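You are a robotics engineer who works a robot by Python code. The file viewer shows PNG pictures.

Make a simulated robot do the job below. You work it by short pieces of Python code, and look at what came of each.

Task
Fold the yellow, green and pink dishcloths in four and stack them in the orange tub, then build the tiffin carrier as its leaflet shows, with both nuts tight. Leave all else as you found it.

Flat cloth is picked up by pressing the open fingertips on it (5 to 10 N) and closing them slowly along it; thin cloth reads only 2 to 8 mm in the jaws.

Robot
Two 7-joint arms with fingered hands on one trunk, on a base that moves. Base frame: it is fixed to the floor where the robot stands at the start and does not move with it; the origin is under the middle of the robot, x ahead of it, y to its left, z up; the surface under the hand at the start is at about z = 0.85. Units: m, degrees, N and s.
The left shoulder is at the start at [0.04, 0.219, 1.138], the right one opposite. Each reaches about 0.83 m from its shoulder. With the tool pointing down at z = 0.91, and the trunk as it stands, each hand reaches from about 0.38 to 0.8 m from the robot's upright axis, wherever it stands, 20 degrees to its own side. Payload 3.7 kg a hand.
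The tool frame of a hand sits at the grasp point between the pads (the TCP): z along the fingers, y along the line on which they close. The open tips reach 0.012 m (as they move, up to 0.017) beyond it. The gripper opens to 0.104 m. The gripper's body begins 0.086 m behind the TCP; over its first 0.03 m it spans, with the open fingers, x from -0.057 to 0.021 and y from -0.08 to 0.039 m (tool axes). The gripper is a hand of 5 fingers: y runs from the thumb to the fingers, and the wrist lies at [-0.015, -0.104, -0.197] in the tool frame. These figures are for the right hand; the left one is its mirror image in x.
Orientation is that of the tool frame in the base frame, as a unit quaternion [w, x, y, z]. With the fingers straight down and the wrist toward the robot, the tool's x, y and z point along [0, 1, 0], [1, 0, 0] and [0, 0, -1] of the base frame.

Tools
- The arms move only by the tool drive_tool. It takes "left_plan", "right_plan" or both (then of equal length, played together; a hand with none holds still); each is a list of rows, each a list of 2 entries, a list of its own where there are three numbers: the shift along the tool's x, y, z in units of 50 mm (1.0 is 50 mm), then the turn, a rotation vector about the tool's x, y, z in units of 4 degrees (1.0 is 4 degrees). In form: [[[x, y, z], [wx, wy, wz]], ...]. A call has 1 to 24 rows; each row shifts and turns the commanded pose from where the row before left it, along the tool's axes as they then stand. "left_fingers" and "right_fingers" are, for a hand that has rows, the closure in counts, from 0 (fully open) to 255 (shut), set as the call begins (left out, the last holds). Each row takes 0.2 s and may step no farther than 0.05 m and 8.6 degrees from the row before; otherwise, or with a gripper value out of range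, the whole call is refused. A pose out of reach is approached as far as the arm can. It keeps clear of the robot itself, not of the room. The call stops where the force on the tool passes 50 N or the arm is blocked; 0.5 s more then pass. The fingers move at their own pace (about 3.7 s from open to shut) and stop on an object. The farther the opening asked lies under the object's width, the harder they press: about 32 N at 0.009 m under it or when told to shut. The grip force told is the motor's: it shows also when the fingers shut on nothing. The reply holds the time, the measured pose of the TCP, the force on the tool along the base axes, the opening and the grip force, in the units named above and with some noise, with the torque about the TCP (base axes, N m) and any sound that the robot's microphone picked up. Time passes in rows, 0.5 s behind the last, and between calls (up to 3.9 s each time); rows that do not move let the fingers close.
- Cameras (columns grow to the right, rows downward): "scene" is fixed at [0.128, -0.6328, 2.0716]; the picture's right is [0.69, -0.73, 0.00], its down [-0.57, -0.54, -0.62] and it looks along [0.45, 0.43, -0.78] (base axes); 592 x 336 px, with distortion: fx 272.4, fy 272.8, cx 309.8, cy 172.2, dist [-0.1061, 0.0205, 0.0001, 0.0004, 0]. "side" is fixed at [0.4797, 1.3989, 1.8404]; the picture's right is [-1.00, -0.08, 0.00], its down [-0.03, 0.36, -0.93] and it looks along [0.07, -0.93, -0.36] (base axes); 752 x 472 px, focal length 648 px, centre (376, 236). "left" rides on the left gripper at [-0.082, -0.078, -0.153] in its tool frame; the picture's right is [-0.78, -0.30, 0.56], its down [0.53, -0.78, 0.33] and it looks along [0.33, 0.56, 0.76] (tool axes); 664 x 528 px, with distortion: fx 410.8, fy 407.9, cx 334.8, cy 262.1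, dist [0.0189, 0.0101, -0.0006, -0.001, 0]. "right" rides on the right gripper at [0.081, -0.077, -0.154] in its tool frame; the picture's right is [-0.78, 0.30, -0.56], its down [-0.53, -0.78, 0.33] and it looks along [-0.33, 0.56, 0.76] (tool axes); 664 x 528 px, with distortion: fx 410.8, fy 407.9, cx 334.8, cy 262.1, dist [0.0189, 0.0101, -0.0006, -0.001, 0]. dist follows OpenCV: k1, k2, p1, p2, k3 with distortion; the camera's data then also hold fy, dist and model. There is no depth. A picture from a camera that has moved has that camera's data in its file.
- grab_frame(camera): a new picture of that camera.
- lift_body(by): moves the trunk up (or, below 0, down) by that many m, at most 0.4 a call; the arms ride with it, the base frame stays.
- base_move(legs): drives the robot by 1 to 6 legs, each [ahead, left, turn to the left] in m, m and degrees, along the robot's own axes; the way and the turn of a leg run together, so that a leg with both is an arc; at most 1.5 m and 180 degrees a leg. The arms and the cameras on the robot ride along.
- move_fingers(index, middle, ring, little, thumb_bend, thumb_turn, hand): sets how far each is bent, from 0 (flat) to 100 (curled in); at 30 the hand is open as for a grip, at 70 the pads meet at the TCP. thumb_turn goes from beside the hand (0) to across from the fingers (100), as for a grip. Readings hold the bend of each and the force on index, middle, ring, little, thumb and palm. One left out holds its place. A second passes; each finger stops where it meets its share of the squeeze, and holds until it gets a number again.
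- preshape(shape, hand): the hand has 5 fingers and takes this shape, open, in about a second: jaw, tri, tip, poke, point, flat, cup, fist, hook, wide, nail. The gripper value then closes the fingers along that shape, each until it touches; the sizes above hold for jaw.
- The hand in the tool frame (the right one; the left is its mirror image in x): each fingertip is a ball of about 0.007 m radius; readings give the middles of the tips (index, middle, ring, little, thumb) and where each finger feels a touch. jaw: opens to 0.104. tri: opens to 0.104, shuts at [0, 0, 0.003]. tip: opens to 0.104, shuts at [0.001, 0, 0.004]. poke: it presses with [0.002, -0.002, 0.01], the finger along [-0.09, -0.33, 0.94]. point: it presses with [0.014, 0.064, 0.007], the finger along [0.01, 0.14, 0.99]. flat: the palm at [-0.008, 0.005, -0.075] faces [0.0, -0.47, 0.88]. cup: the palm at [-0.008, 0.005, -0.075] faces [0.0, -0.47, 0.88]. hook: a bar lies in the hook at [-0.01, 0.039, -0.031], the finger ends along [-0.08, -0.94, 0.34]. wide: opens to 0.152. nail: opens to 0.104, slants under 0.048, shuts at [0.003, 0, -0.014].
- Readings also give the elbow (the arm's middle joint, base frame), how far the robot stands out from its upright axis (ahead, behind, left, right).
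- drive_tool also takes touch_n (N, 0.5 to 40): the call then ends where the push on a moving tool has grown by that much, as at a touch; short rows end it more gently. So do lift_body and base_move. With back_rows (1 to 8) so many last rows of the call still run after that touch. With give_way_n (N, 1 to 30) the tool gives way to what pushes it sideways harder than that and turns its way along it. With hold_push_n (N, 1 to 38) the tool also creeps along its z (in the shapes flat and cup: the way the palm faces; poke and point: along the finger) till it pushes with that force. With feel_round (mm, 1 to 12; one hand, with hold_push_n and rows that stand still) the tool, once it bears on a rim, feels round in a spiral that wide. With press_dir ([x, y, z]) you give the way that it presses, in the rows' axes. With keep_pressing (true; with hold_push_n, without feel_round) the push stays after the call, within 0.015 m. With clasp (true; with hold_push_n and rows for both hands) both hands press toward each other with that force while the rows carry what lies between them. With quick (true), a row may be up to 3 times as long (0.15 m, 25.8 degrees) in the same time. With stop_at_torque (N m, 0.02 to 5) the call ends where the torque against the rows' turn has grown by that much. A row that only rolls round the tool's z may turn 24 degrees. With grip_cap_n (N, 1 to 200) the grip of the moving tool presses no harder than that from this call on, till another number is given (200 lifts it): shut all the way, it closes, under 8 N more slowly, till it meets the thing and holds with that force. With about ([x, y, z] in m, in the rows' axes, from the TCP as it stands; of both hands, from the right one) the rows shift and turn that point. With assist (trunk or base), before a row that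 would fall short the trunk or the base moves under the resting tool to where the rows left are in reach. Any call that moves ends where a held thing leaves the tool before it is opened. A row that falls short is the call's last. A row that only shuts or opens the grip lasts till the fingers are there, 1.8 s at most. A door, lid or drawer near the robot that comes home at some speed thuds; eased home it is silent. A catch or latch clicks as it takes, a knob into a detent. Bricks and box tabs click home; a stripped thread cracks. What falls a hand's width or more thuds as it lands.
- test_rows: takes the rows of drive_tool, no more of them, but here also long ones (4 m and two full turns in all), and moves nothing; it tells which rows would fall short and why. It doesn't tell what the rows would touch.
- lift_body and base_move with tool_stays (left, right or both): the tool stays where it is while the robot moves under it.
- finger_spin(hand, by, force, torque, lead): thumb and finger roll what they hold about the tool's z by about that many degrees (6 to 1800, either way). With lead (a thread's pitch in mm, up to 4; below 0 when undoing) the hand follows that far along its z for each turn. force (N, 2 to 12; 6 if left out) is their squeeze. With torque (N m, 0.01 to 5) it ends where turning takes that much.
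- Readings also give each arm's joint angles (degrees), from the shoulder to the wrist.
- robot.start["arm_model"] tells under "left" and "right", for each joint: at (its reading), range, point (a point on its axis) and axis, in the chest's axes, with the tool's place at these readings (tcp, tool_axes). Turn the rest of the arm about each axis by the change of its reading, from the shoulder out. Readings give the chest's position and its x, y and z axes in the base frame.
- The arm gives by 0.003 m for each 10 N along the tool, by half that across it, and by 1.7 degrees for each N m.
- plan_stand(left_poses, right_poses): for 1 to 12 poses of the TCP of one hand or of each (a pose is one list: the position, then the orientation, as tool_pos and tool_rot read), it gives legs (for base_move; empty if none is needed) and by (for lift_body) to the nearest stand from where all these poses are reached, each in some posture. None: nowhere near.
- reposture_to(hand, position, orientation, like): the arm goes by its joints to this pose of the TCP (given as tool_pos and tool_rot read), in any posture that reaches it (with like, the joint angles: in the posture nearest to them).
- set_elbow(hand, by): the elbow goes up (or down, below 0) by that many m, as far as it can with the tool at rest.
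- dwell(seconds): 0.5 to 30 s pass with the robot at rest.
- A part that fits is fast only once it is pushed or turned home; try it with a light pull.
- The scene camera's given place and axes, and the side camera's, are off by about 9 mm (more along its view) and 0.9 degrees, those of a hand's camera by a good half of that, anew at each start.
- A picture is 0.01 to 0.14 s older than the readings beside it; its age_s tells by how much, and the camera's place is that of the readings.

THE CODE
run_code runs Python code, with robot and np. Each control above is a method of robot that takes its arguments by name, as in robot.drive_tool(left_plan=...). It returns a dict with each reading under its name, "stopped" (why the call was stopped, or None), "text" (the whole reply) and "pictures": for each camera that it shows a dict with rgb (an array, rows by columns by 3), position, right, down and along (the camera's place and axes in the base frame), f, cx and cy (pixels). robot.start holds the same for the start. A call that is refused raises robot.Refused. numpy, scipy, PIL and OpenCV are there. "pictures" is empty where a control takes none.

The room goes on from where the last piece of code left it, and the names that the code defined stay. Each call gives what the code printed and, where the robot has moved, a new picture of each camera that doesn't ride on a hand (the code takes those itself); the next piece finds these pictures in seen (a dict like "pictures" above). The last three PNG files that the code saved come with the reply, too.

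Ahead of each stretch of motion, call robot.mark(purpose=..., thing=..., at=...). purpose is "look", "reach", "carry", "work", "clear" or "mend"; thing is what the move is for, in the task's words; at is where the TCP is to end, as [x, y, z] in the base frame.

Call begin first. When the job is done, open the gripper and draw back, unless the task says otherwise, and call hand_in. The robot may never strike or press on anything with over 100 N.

Request:
begin()

```text
The code runs in /workdir/runs/start0.
clock: 0.0
left_tool_pos: [0.5827, 0.0968, 1.053]
left_tool_rot: [-0.001, 0.708, 0.706, 0.0]
left_ft_force: [0.0, 0.0, 0.0]
left_ft_torque: [0.0, 0.0, 0.0]
left_opening: 0.1036
left_gripper_force: 0.1
left_shape: jaw
left_bend: [30.0, 30.0, 30.0, 30.0, 30.0, 97.0]
left_finger forces: [0.0, 0.1, 0.0, 0.0, 0.0, 0.0]
left_fingertips: [[-0.0064, 0.0575, 0.0026], [0.0114, 0.059, 0.0045], [0.0286, 0.0599, -0.0004], [0.0438, 0.057, -0.0191], [0.0, -0.0591, 0.0026]]
left_joint angles: [87.0, 25.6, -64.1, 89.2, 54.4, -94.3, 53.6]
left_elbow: [0.3339, 0.3399, 1.1309]
right_tool_pos: [0.4611, -0.3008, 1.0639]
right_tool_rot: [-0.002, 0.709, 0.705, -0.002]
right_ft_force: [0.0, 0.0, 0.0]
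right_ft_torque: [0.0, 0.0, 0.0]
right_opening: 0.1037
right_gripper_force: 0.1
right_shape: jaw
right_bend: [30.0, 30.0, 30.0, 30.0, 30.0, 97.0]
right_finger forces: [0.0, 0.0, 0.0, 0.0, 0.1, 0.0]
right_fingertips: [[0.0067, 0.0583, 0.0035], [-0.0102, 0.0596, 0.0036], [-0.0285, 0.059, 0.0005], [-0.0425, 0.0577, -0.0197], [0.001, -0.0592, 0.0023]]
right_joint angles: [68.6, 61.7, -36.8, 117.3, -112.1, 99.5, -138.2]
right_elbow: [0.195, -0.493, 1.0941]
trunk travel left (down, up): [-0.375, 0.097]
robot x, y, heading: [-0.0034, 0.0034, 0.0]
stands out: [0.66, 0.36, 0.41, 0.57]
chest position: [0.0025, -0.001, 1.1372]
chest axes: [[1.0, 0.0, -0.0023], [0.0, 1.0, 0.0011], [0.0023, -0.0011, 1.0]]
at 0 s; pictures: scene, side
```

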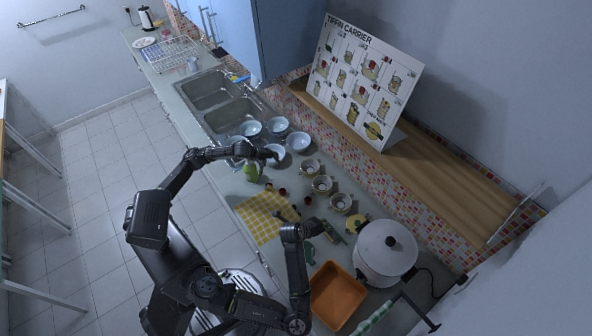

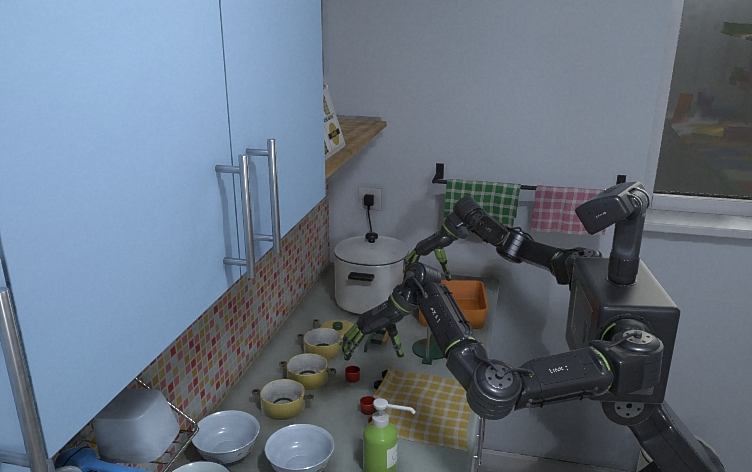

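```python
import numpy as np, cv2, json
from PIL import Image
print(robot.start.keys())
for k,v in robot.start['pictures'].items():
    print(k,{a:(b if a!='rgb' else b.shape) for a,b in v.items()})
print(robot.start['arm_model'])
P={}
for c in ['scene','side','left','right']:
    r=robot.grab_frame(camera=c)
    P[c]=r['pictures'][c]
    print(c,{a:(b if a!='rgb' else b.shape) for a,b in P[c].items()})
Image.fromarray(P['left']['rgb']).save('l.png')
Image.fromarray(P['right']['rgb']).save('r.png')
im=Image.fromarray(P['scene']['rgb']).crop((290,0,440,165)).resize((1050,1155),Image.LANCZOS); im.save('leaf.png')
```

```text
dict_keys(['stopped', 'text', 'clock', 'left_tool_pos', 'left_tool_rot', 'left_ft_force', 'left_ft_torque', 'left_opening', 'left_gripper_force', 'left_shape', 'left_bend', 'left_finger forces', 'left_fingertips', 'left_joint angles', 'left_elbow', 'right_tool_pos', 'right_tool_rot', 'right_ft_force', 'right_ft_torque', 'right_opening', 'right_gripper_force', 'right_shape', 'right_bend', 'right_finger forces', 'right_fingertips', 'right_joint angles', 'right_elbow', 'trunk travel left (down, up)', 'robot x, y, heading', 'stands out', 'chest position', 'chest axes', 'pictures', 'arm_model'])
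scene {'position': array([ 0.128 , -0.6328,  2.0716]), 'right': array([ 0.6874, -0.7263,  0.    ]), 'down': array([-0.5685, -0.5381, -0.6223]), 'along': array([ 0.4519,  0.4278, -0.7828]), 'f': 272.4, 'cx': 309.8, 'cy': 172.2, 'fy': 272.8, 'dist': array([-1.061e-01,  2.050e-02,  1.000e-04,  4.000e-04,  0.000e+00]), 'model': 'radial', 'age_s': 0.098, 'rgb': (336, 592, 3)}
right {'position': array([ 0.3861, -0.2194,  1.2182]), 'right': array([ 0.2958, -0.7779,  0.5543]), 'down': array([-0.781 , -0.5311, -0.3286]), 'along': array([ 0.55  , -0.3357, -0.7647]), 'f': 410.8, 'cx': 334.8, 'cy': 262.1, 'fy': 407.9, 'dist': array([ 0.0189,  0.0101, -0.0006, -0.001 ,  0.    ]), 'model': 'radial', 'age_s': 0.108, 'rgb': (528, 664, 3)}
left {'position': array([0.5045, 0.0142, 1.2058]), 'right': array([-0.2991, -0.7743, -0.5575]), 'down': array([-0.7757,  0.5376, -0.3305]), 'along': array([ 0.5556,  0.3337, -0.7616]), 'f': 410.8, 'cx': 334.8, 'cy': 262.1, 'fy': 407.9, 'dist': array([ 0.0189,  0.0101, -0.0006, -0.001 ,  0.    ]), 'model': 'radial', 'age_s': 0.125, 'rgb': (528, 664, 3)}
side {'position': array([0.4797, 1.3989, 1.8404]), 'right': array([-0.9969, -0.0786,  0.    ]), 'down': array([-0.0282,  0.357 , -0.9337]), 'along': array([ 0.0734, -0.9308, -0.3582]), 'f': 648.4, 'cx': 376.0, 'cy': 236.0, 'age_s': 0.121, 'rgb': (472, 752, 3)}
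{'left': {'at': [87.01, 25.63, -64.06, 89.19, 54.44, -94.28, 53.64], 'range': [[-66.0, 170.0], [-23.0, 147.0], [-147.0, 147.0], [2.0, 144.0], [-164.0, 164.0], [-115.0, 115.0], [-172.0, 172.0]], 'point': [[0.0374, 0.1518, 0.0005], [0.0374, 0.2204, 0.0004], [0.1231, 0.2615, -0.0039], [0.3312, 0.3413, -0.0056], [0.3888, 0.2748, 0.0325], [0.473, 0.1147, 0.1157], [0.5062, 0.1145, 0.0718]], 'axis': [[0.0, -1.0, 0.0011], [0.0499, 0.0011, 0.9988], [-0.9005, -0.4324, 0.0454], [0.1441, -0.3953, -0.9072], [-0.4229, 0.8042, -0.4176], [-0.644, -0.591, -0.4858], [-0.6041, 0.0032, 0.7969]], 'slides': [False, False, False, False, False, False, False], 'tcp': [0.5779, 0.0991, -0.0813], 'tool_axes': [[0.0038, 1.0, -0.0012], [1.0, -0.0038, 0.0029], [0.0029, -0.0012, -1.0]]}, 'right': {'at': [68.63, 61.75, -36.75, 117.3, -112.1, 99.46, -138.18], 'range': [[-66.0, 170.0], [-23.0, 147.0], [-147.0, 147.0], [2.0, 144.0], [-164.0, 164.0], [-115.0, 115.0], [-172.0, 172.0]], 'point': [[0.0374, -0.1494, 0.0008], [0.0374, -0.2179, 0.0009], [0.0794, -0.3018, -0.0153], [0.193, -0.4917, -0.0421], [0.2541, -0.4433, 0.0136], [0.3521, -0.3126, 0.1275], [0.3851, -0.3129, 0.0835]], 'axis': [[0.0, -1.0, 0.0011], [-0.3622, -0.001, -0.9321], [0.4412, -0.8811, -0.1705], [-0.4411, -0.3784, 0.8138], [0.4922, 0.6563, 0.5719], [-0.5293, 0.7472, -0.4019], [0.6008, -0.0044, -0.7994]], 'slides': [False, False, False, False, False, False, False], 'tcp': [0.4563, -0.2985, -0.0699], 'tool_axes': [[0.005, 1.0, -0.0017], [1.0, -0.005, -0.0013], [-0.0013, -0.0017, -1.0]]}}
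scene {'position': array([ 0.128 , -0.6328,  2.0716]), 'right': array([ 0.6874, -0.7263,  0.    ]), 'down': array([-0.5685, -0.5381, -0.6223]), 'along': array([ 0.4519,  0.4278, -0.7828]), 'f': 272.4, 'cx': 309.8, 'cy': 172.2, 'fy': 272.8, 'dist': array([-1.061e-01,  2.050e-02,  1.000e-04,  4.000e-04,  0.000e+00]), 'model': 'radial', 'age_s': 0.098, 'rgb': (336, 592, 3)}
side {'position': array([0.4797, 1.3989, 1.8404]), 'right': array([-0.9969, -0.0786,  0.    ]), 'down': array([-0.0282,  0.357 , -0.9337]), 'along': array([ 0.0734, -0.9308, -0.3582]), 'f': 648.4, 'cx': 376.0, 'cy': 236.0, 'age_s': 0.121, 'rgb': (472, 752, 3)}
left {'position': array([0.5045, 0.0142, 1.2058]), 'right': array([-0.2991, -0.7743, -0.5575]), 'down': array([-0.7757,  0.5376, -0.3305]), 'along': array([ 0.5556,  0.3337, -0.7616]), 'f': 410.8, 'cx': 334.8, 'cy': 262.1, 'fy': 407.9, 'dist': array([ 0.0189,  0.0101, -0.0006, -0.001 ,  0.    ]), 'model': 'radial', 'age_s': 0.125, 'rgb': (528, 664, 3)}
right {'position': array([ 0.3861, -0.2194,  1.2182]), 'right': array([ 0.2958, -0.7779,  0.5543]), 'down': array([-0.781 , -0.5311, -0.3286]), 'along': array([ 0.55  , -0.3357, -0.7647]), 'f': 410.8, 'cx': 334.8, 'cy': 262.1, 'fy': 407.9, 'dist': array([ 0.0189,  0.0101, -0.0006, -0.001 ,  0.    ]), 'model': 'radial', 'age_s': 0.108, 'rgb': (528, 664, 3)}
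at 0 s; pictures: l.png, r.png, leaf.png
```

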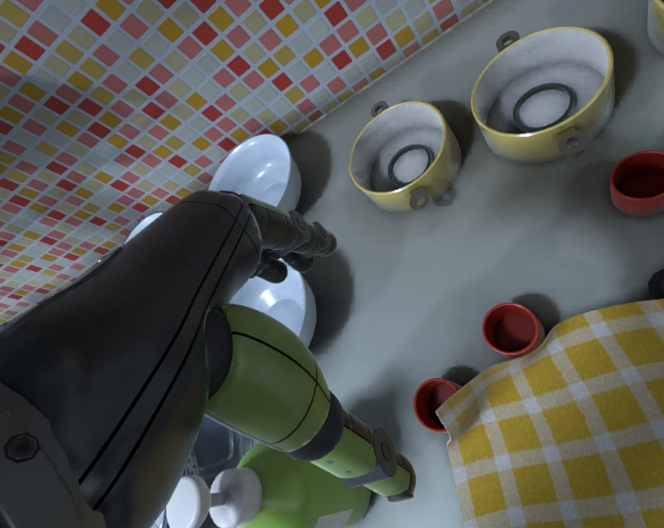

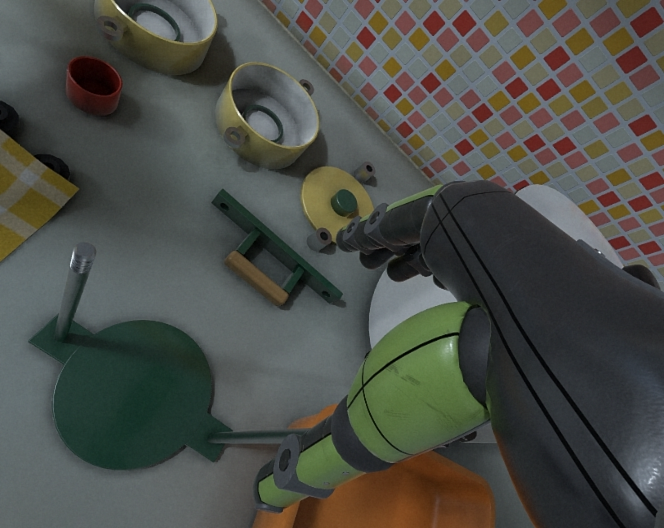

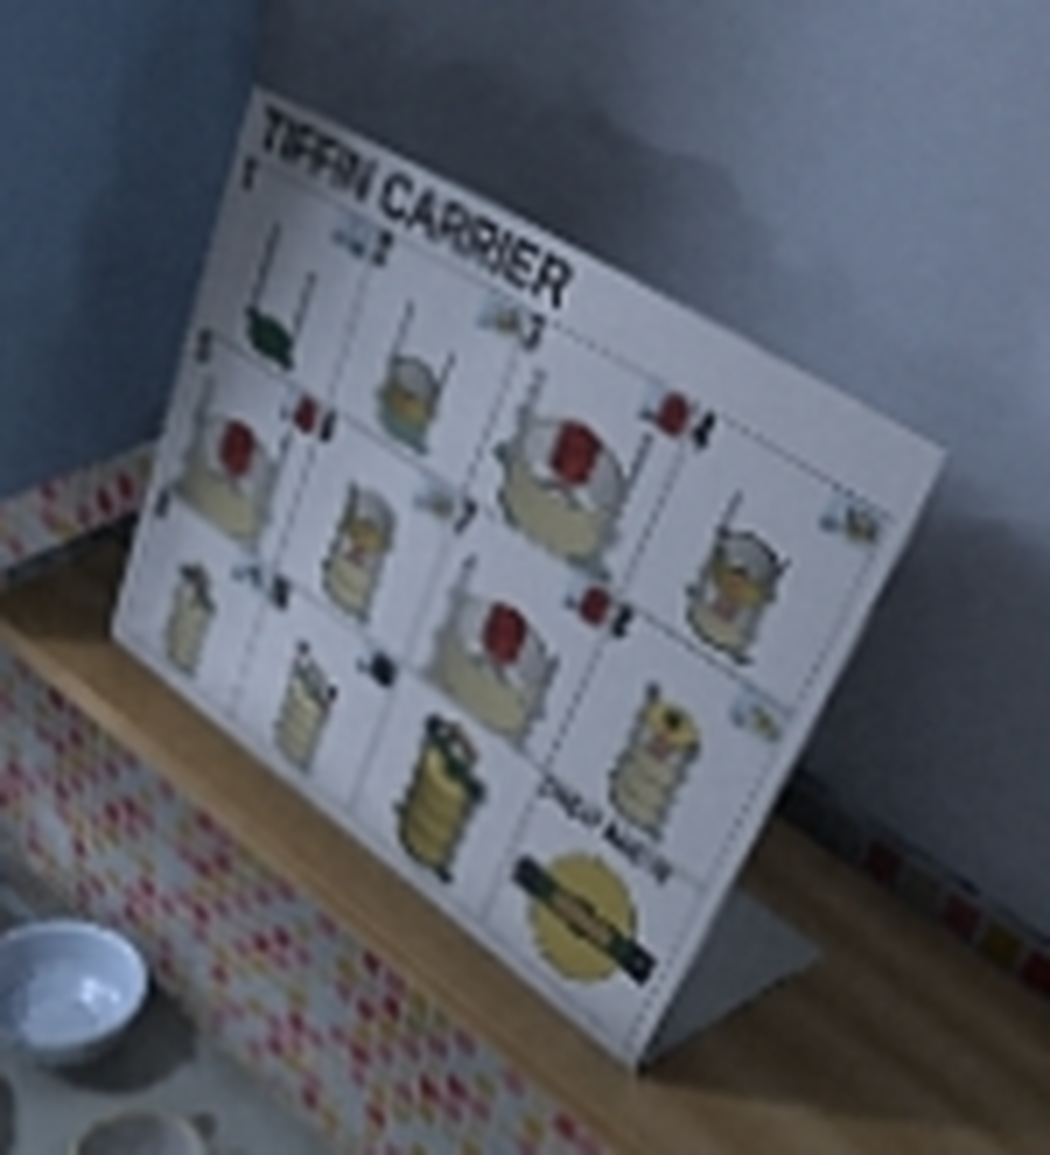

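```python
from scipy.spatial.transform import Rotation as Rot, Slerp
from PIL import ImageDraw
np.set_printoptions(precision=4,suppress=True,linewidth=160)
def K(c): return np.array([[c['f'],0,c['cx']],[0,c.get('fy',c['f']),c['cy']],[0,0,1.]])
def Rc(c):
    M=np.array([c['right'],c['down'],c['along']],float)
    u,s,vt=np.linalg.svd(M); return u@vt
def dist(c): return np.array(c.get('dist',np.zeros(5)),float)
def proj(c,p):
    p=np.atleast_2d(np.array(p,float))
    q=(p-c['position'])@Rc(c).T
    uv,_=cv2.projectPoints(q.reshape(-1,1,3),np.zeros(3),np.zeros(3),K(c),dist(c))
    return uv.reshape(-1,2)
def ray(c,uv):
    uv=np.atleast_2d(np.array(uv,float))
    n=cv2.undistortPointsIter(uv.reshape(-1,1,2),K(c),dist(c),None,None,(cv2.TERM_CRITERIA_COUNT|cv2.TERM_CRITERIA_EPS,50,1e-9)).reshape(-1,2)
    d=np.c_[n,np.ones(len(n))]@Rc(c)
    return d/np.linalg.norm(d,axis=1,keepdims=True)
def bp(c,uv,z=0.85,ax=2):
    d=ray(c,uv); t=(z-c['position'][ax])/d[:,ax]
    return c['position']+d*t[:,None]
def tri(*obs):
    A=np.zeros((3,3));b=np.zeros(3)
    for c,uv in obs:
        d=ray(c,uv)[0]; M=np.eye(3)-np.outer(d,d); A+=M;b+=M@c['position']
    p=np.linalg.solve(A,b)
    res=[np.linalg.norm(np.cross(p-c['position'],ray(c,uv)[0])) for c,uv in obs]
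    return p,np.round(res,4)
def grab(cam,n=1):
    ps=[robot.grab_frame(camera=cam)['pictures'][cam] for _ in range(n)]
    c=dict(ps[-1]); c['rgb']=np.mean([p['rgb'].astype(float) for p in ps],0).round().astype(np.uint8); 
    c['position']=np.mean([p['position'] for p in ps],0)
    return c
def crop(c,box,s,fn,gamma=1.0,pts=None,step=None):
    a=c['rgb'].astype(float)/255; a=(a**gamma*255).astype(np.uint8)
    x0,y0,x1,y1=box
    im=Image.fromarray(a).crop(box).resize((int((x1-x0)*s),int((y1-y0)*s)),Image.BICUBIC)
    d=ImageDraw.Draw(im)
    step=step or (10 if s>=5 else 20 if s>=2.5 else 50)
    for x in range((x0//step+1)*step,x1,step):
        X=(x-x0+0.5)*s; d.line([(X,0),(X,8)],fill=(255,255,0)); d.text((X+2,8),str(x),fill=(255,255,0))
    for y in range((y0//step+1)*step,y1,step):
        Y=(y-y0+0.5)*s; d.line([(0,Y),(8,Y)],fill=(255,255,0)); d.text((10,Y-5),str(y),fill=(255,255,0))
    if pts is not None:
        for u,v in proj(c,pts):
            X=(u-x0+.5)*s;Y=(v-y0+.5)*s; d.ellipse([X-1.5,Y-1.5,X+1.5,Y+1.5],fill=(255,0,255))
    im.save(fn); return im
def ortho(c,xr,yr,z,res,fn,gamma=0.8,grid=0.05,pts=None):
    # top view: up = +x, left=+y
    xs=np.arange(xr[1],xr[0],-res); ys=np.arange(yr[1],yr[0],-res)
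    Y,X=np.meshgrid(ys,xs)
    Pw=np.c_[X.ravel(),Y.ravel(),np.full(X.size,z)]
    q=(Pw-c['position'])@Rc(c).T
    xn=q[:,0]/q[:,2]; yn=q[:,1]/q[:,2]; k=dist(c); r2=xn**2+yn**2
    f=1+k[0]*r2+k[1]*r2**2
    xd=xn*f+2*k[2]*xn*yn+k[3]*(r2+2*xn**2); yd=yn*f+k[2]*(r2+2*yn**2)+2*k[3]*xn*yn
    u=xd*c['f']+c['cx']; v=yd*c.get('fy',c['f'])+c['cy']
    u[q[:,2]<0.01]=-100
    a=cv2.remap(c['rgb'],u.reshape(X.shape).astype(np.float32),v.reshape(X.shape).astype(np.float32),cv2.INTER_CUBIC)
    raw=a
    a=((a/255.)**gamma*255).astype(np.uint8)
    im=Image.fromarray(a); d=ImageDraw.Draw(im,'RGBA')
    if grid:
        for x in np.arange(np.ceil(xr[0]/grid),xr[1]/grid)*grid:
            r=(xr[1]-x)/res; d.line([(0,r),(im.size[0],r)],fill=(0,255,255,60)); d.text((2,r),'%.2f'%x,fill=(0,255,255,255))
        for y in np.arange(np.ceil(yr[0]/grid),yr[1]/grid)*grid:
            r=(yr[1]-y)/res; d.line([(r,0),(r,im.size[1])],fill=(0,255,255,60)); d.text((r+2,2),'%.2f'%y,fill=(0,255,255,255))
    if pts is not None:
        for p in np.atleast_2d(pts):
            X=(yr[1]-p[1])/res;Y=(xr[1]-p[0])/res; d.ellipse([X-1.5,Y-1.5,X+1.5,Y+1.5],fill=(255,0,255))
    if fn: im.save(fn)
    return raw
S0={c:grab(c,8) for c in ['scene','side','left','right']}
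crop(S0['scene'],(200,100,470,336),4.5,'a.png',0.75)
crop(S0['side'],(180,140,660,472),2.6,'b.png',0.8)
ortho(S0['scene'],(0.2,1.15),(-0.9,0.6),0.85,0.0012,'c.png',0.7,0.1);
```

```text
at 0 s; pictures: a.png, b.png, c.png
```

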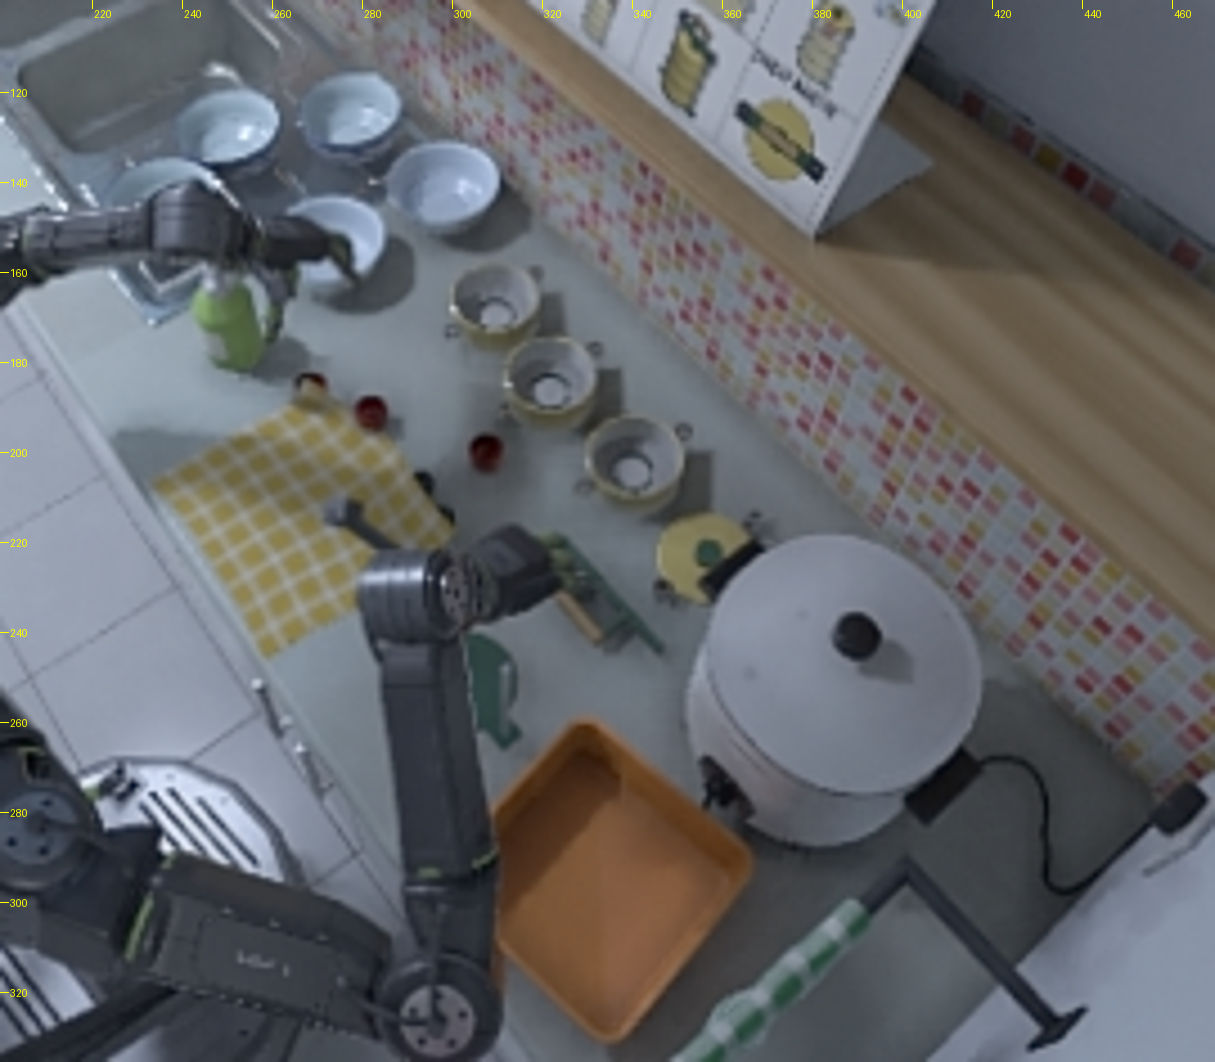

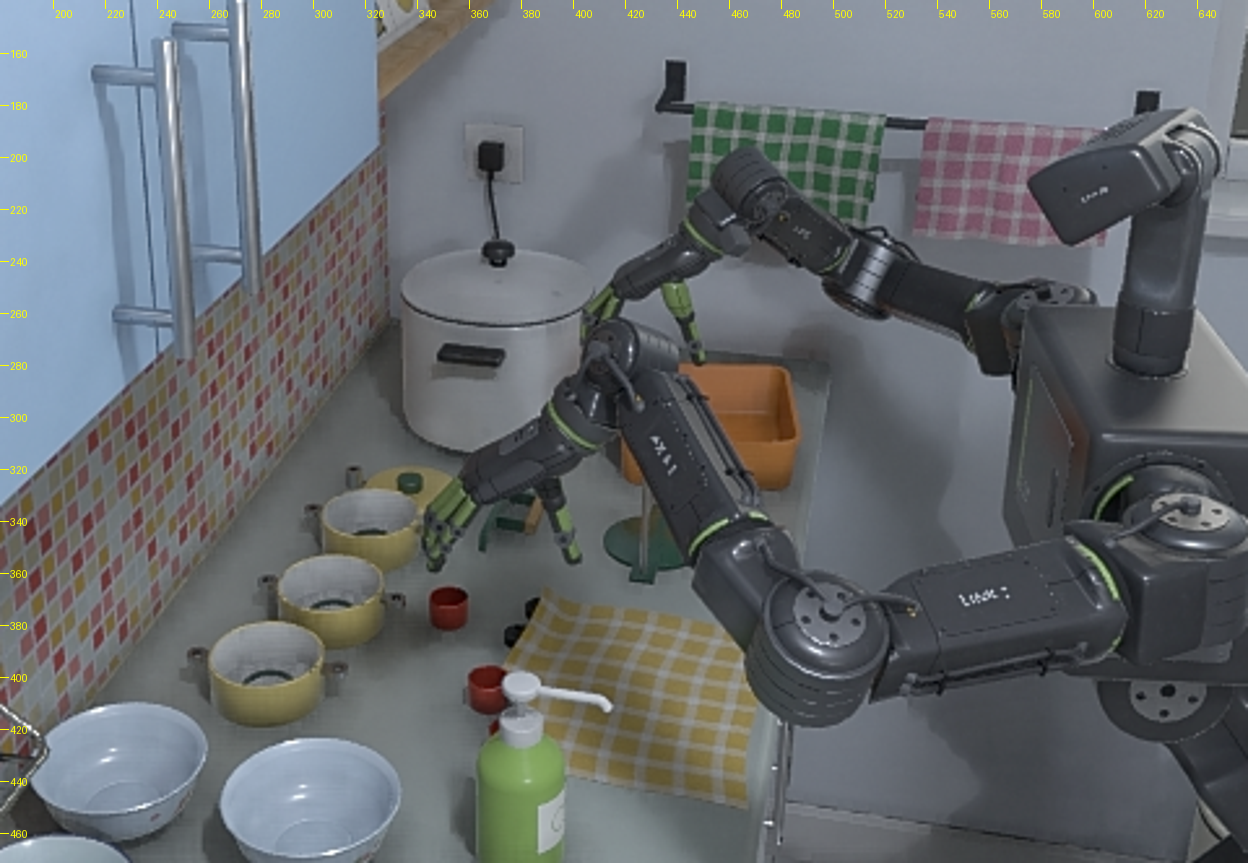

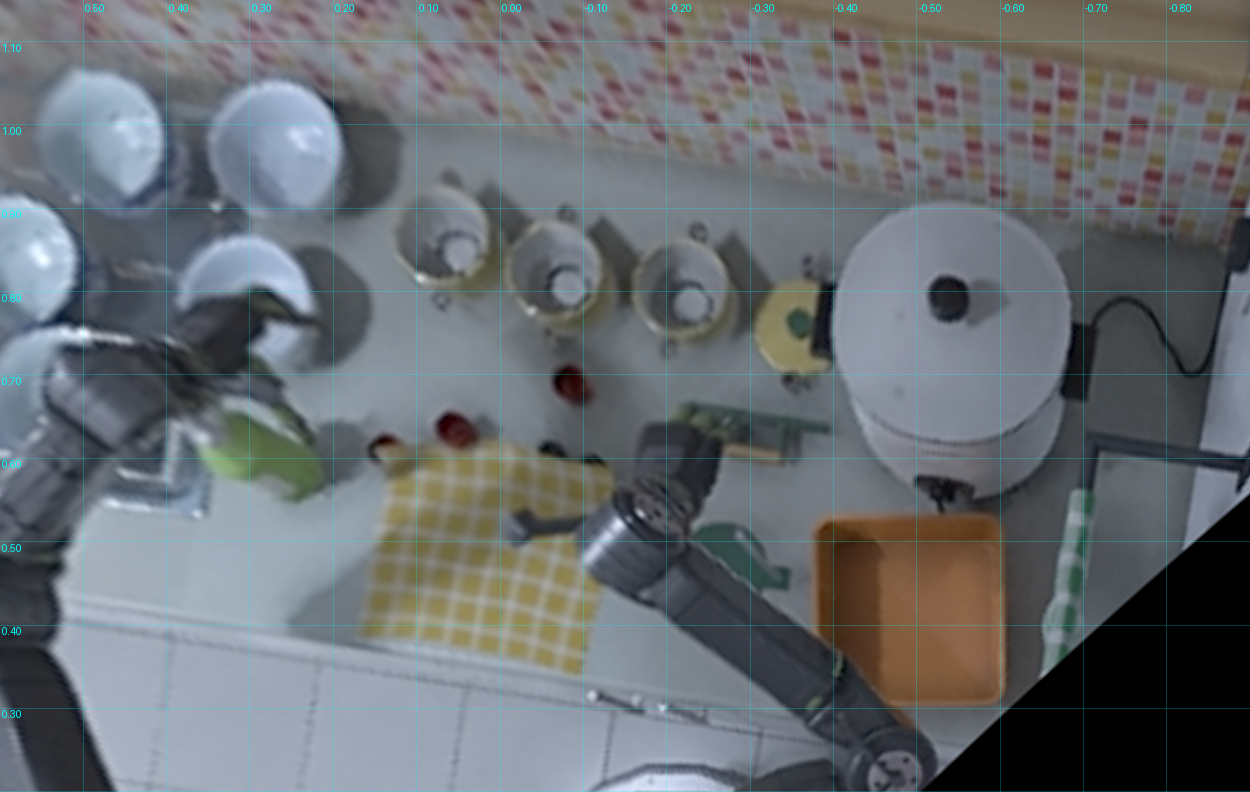

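```python
ortho(S0['left'],(0.45,1.0),(-0.25,0.35),0.85,0.0006,'a.png',0.7,0.05);
ortho(S0['right'],(0.35,0.95),(-0.55,0.05),0.85,0.0006,'b.png',0.6,0.05);
sc=grab('scene',30)
src=np.float32([[326.2,12.3],[424.8,64.3],[380.8,152.8],[305.7,90.5]])
dst=np.float32([[0,0],[1300,0],[1300,1150],[0,1150]])
H=cv2.getPerspectiveTransform(src,dst)
a=cv2.warpPerspective(sc['rgb'],H,(1300,1150),flags=cv2.INTER_LANCZOS4)
a=np.clip(a.astype(float)*1.5,0,255).astype(np.uint8)
Image.fromarray(a).save('c.png')
```

```text
at 0 s; pictures: a.png, b.png, c.png
```

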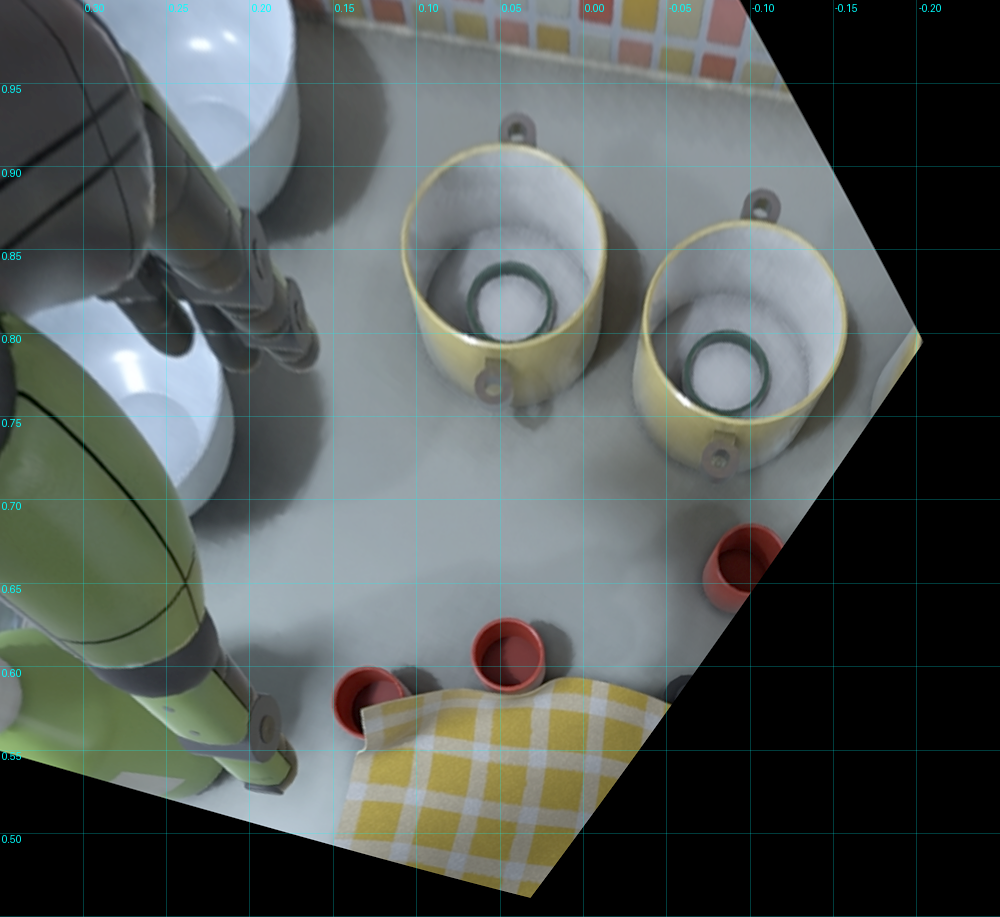

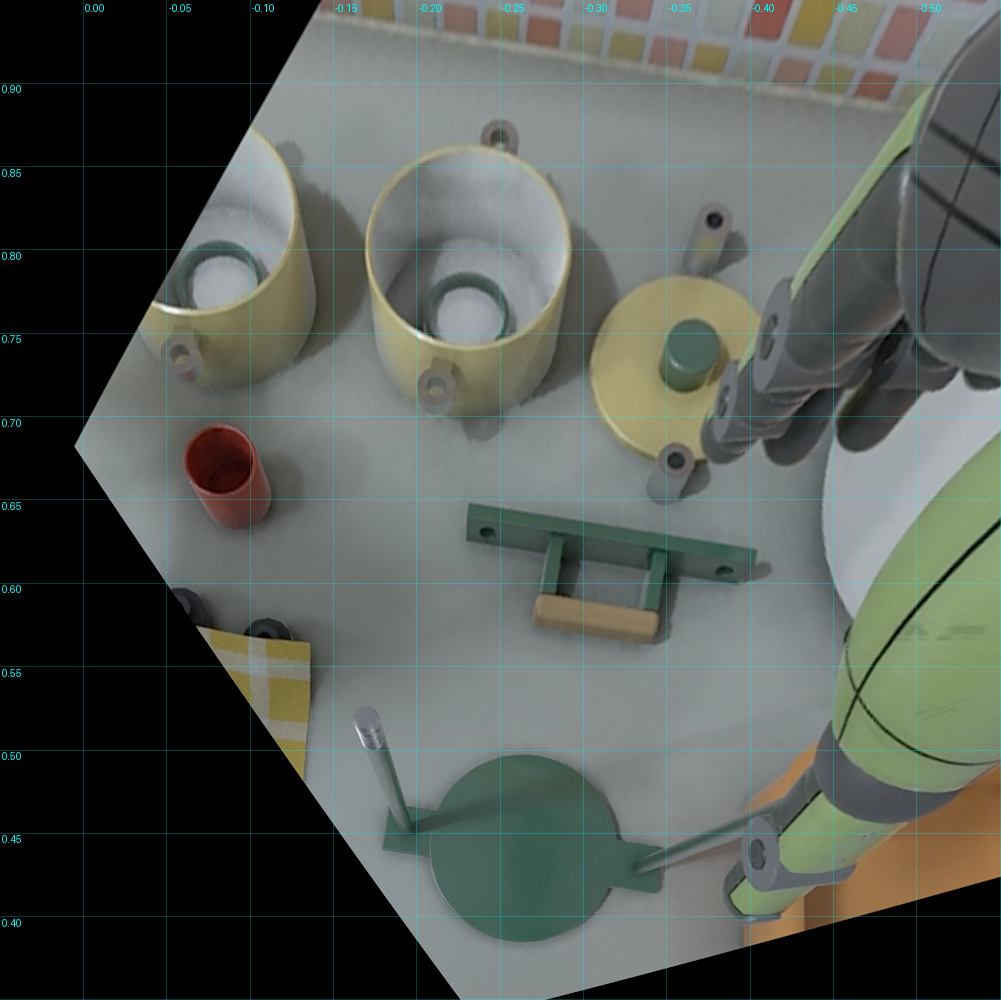

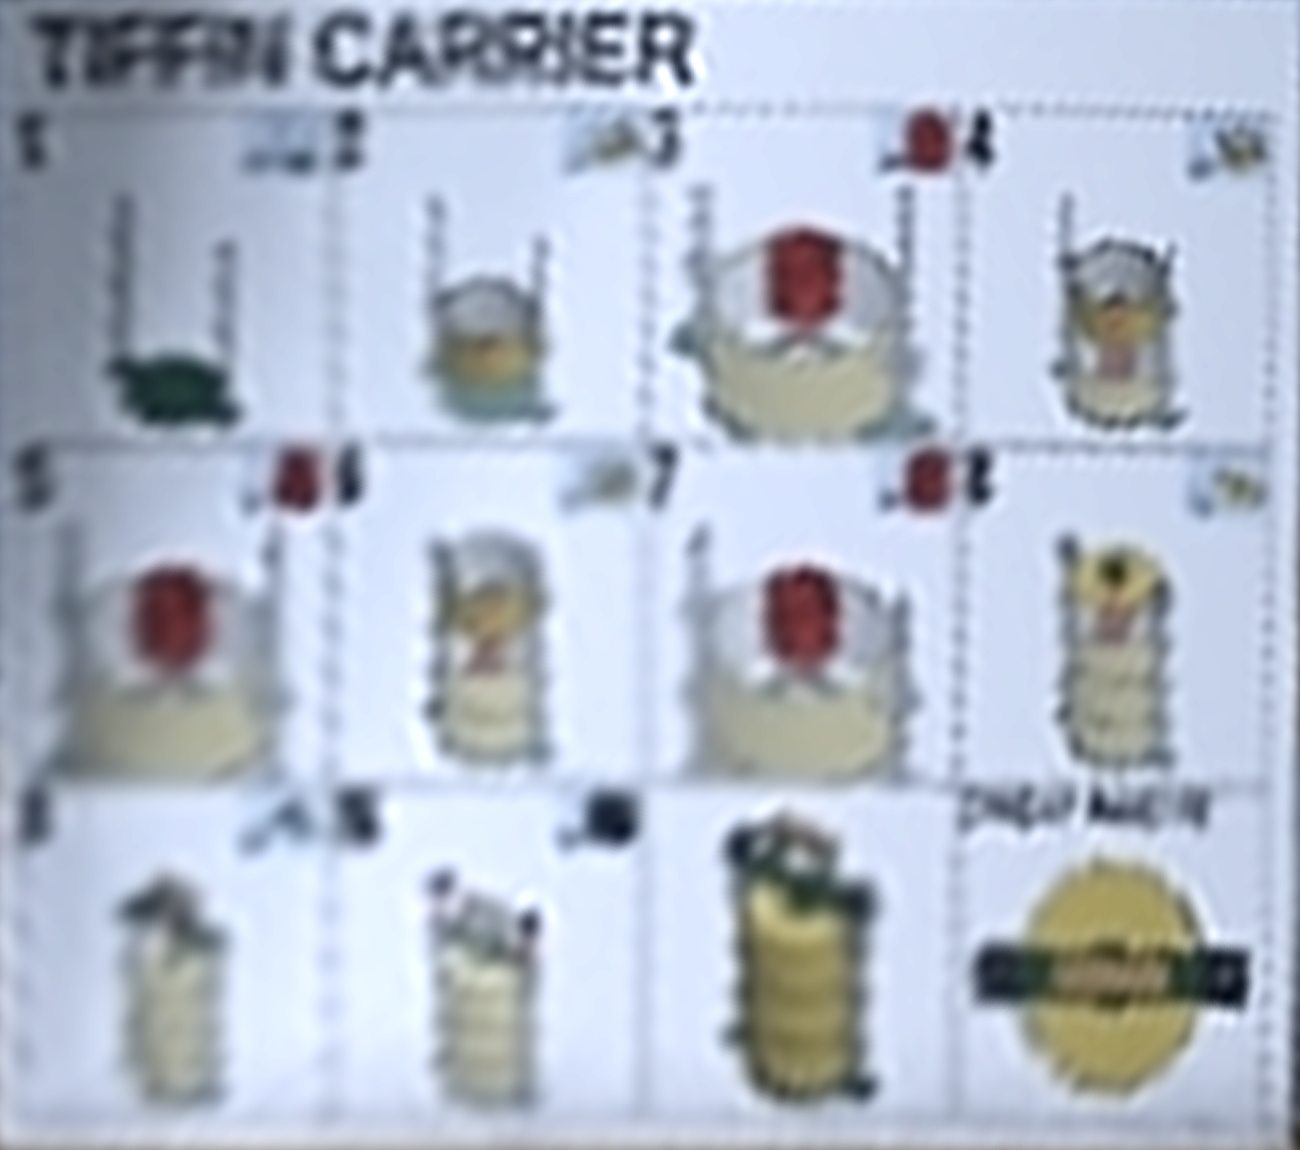

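```python
S0['scene']=sc; S0['side']=grab('side',20)
crop(S0['side'],(420,150,640,260),6,'a.png',0.7)
crop(S0['side'],(240,300,500,472),5,'b.png',0.7)
crop(S0['scene'],(225,150,375,275),8,'c.png',0.7)
```

```text
at 0 s; pictures: a.png, b.png, c.png
```

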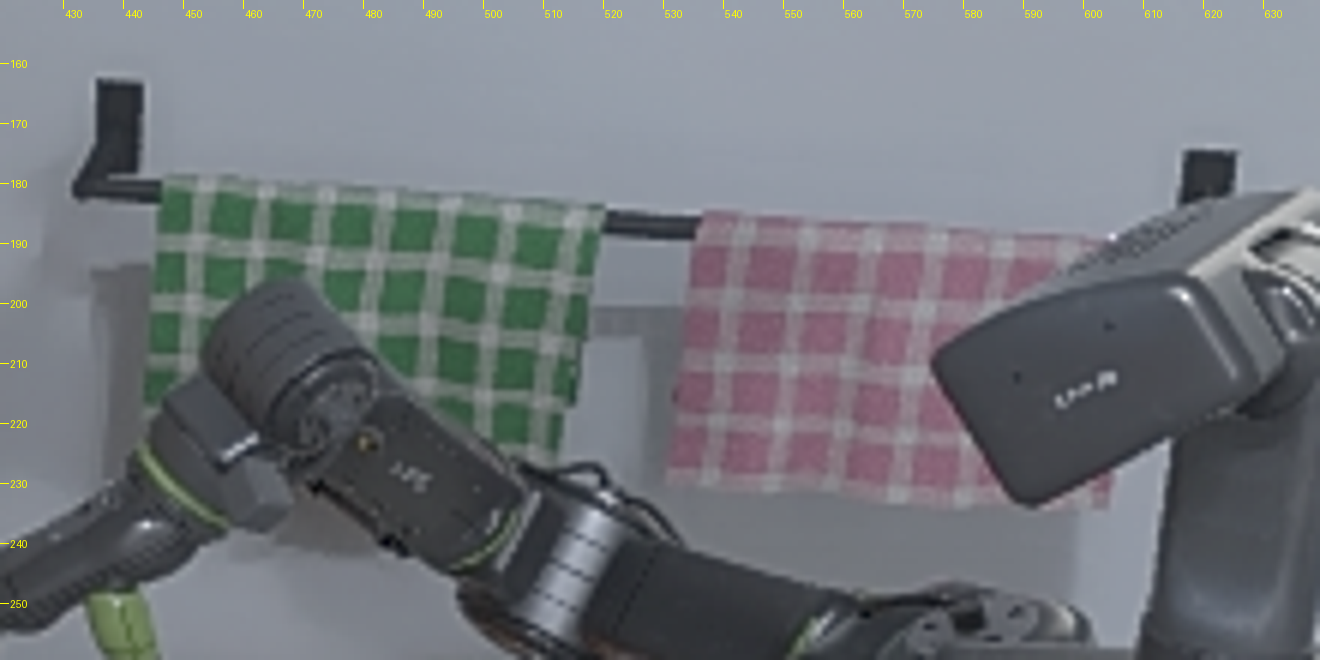

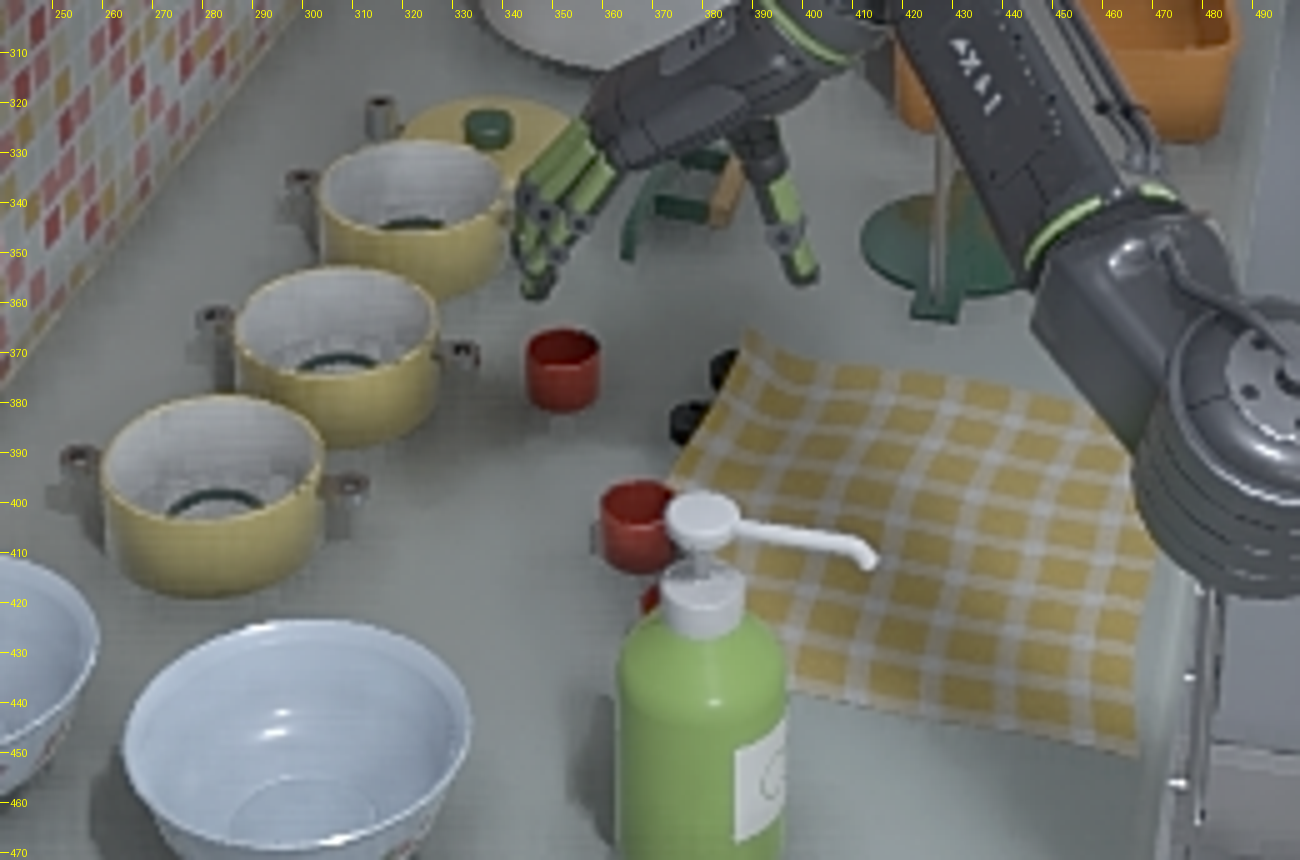

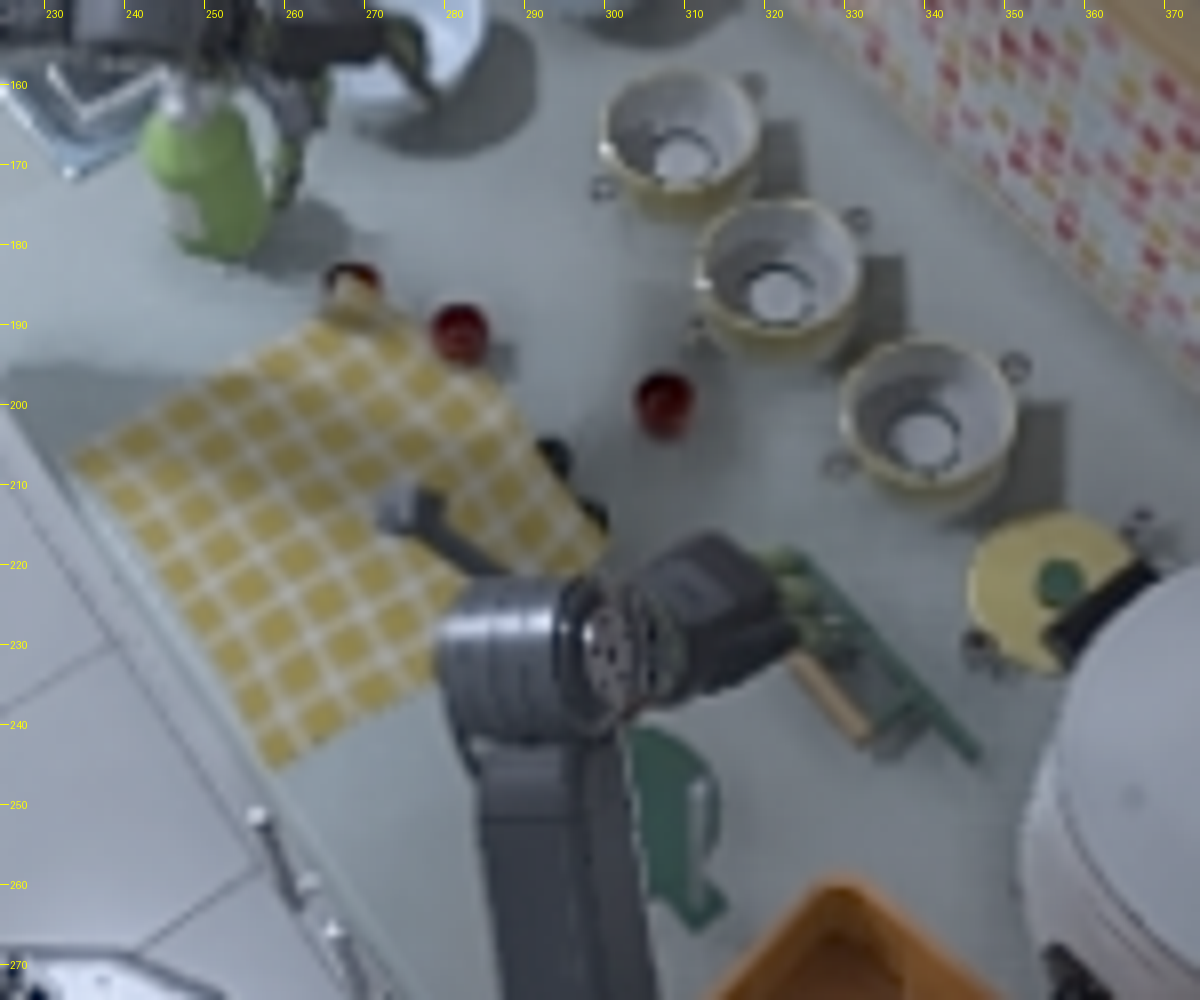

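```python
crop(S0['left'],(330,0,664,460),2.6,'a.png',0.7)
crop(S0['right'],(0,0,400,480),2.6,'b.png',0.6)
crop(S0['scene'],(295,220,470,336),7,'c.png',0.7)
```

```text
at 0 s; pictures: a.png, b.png, c.png
```

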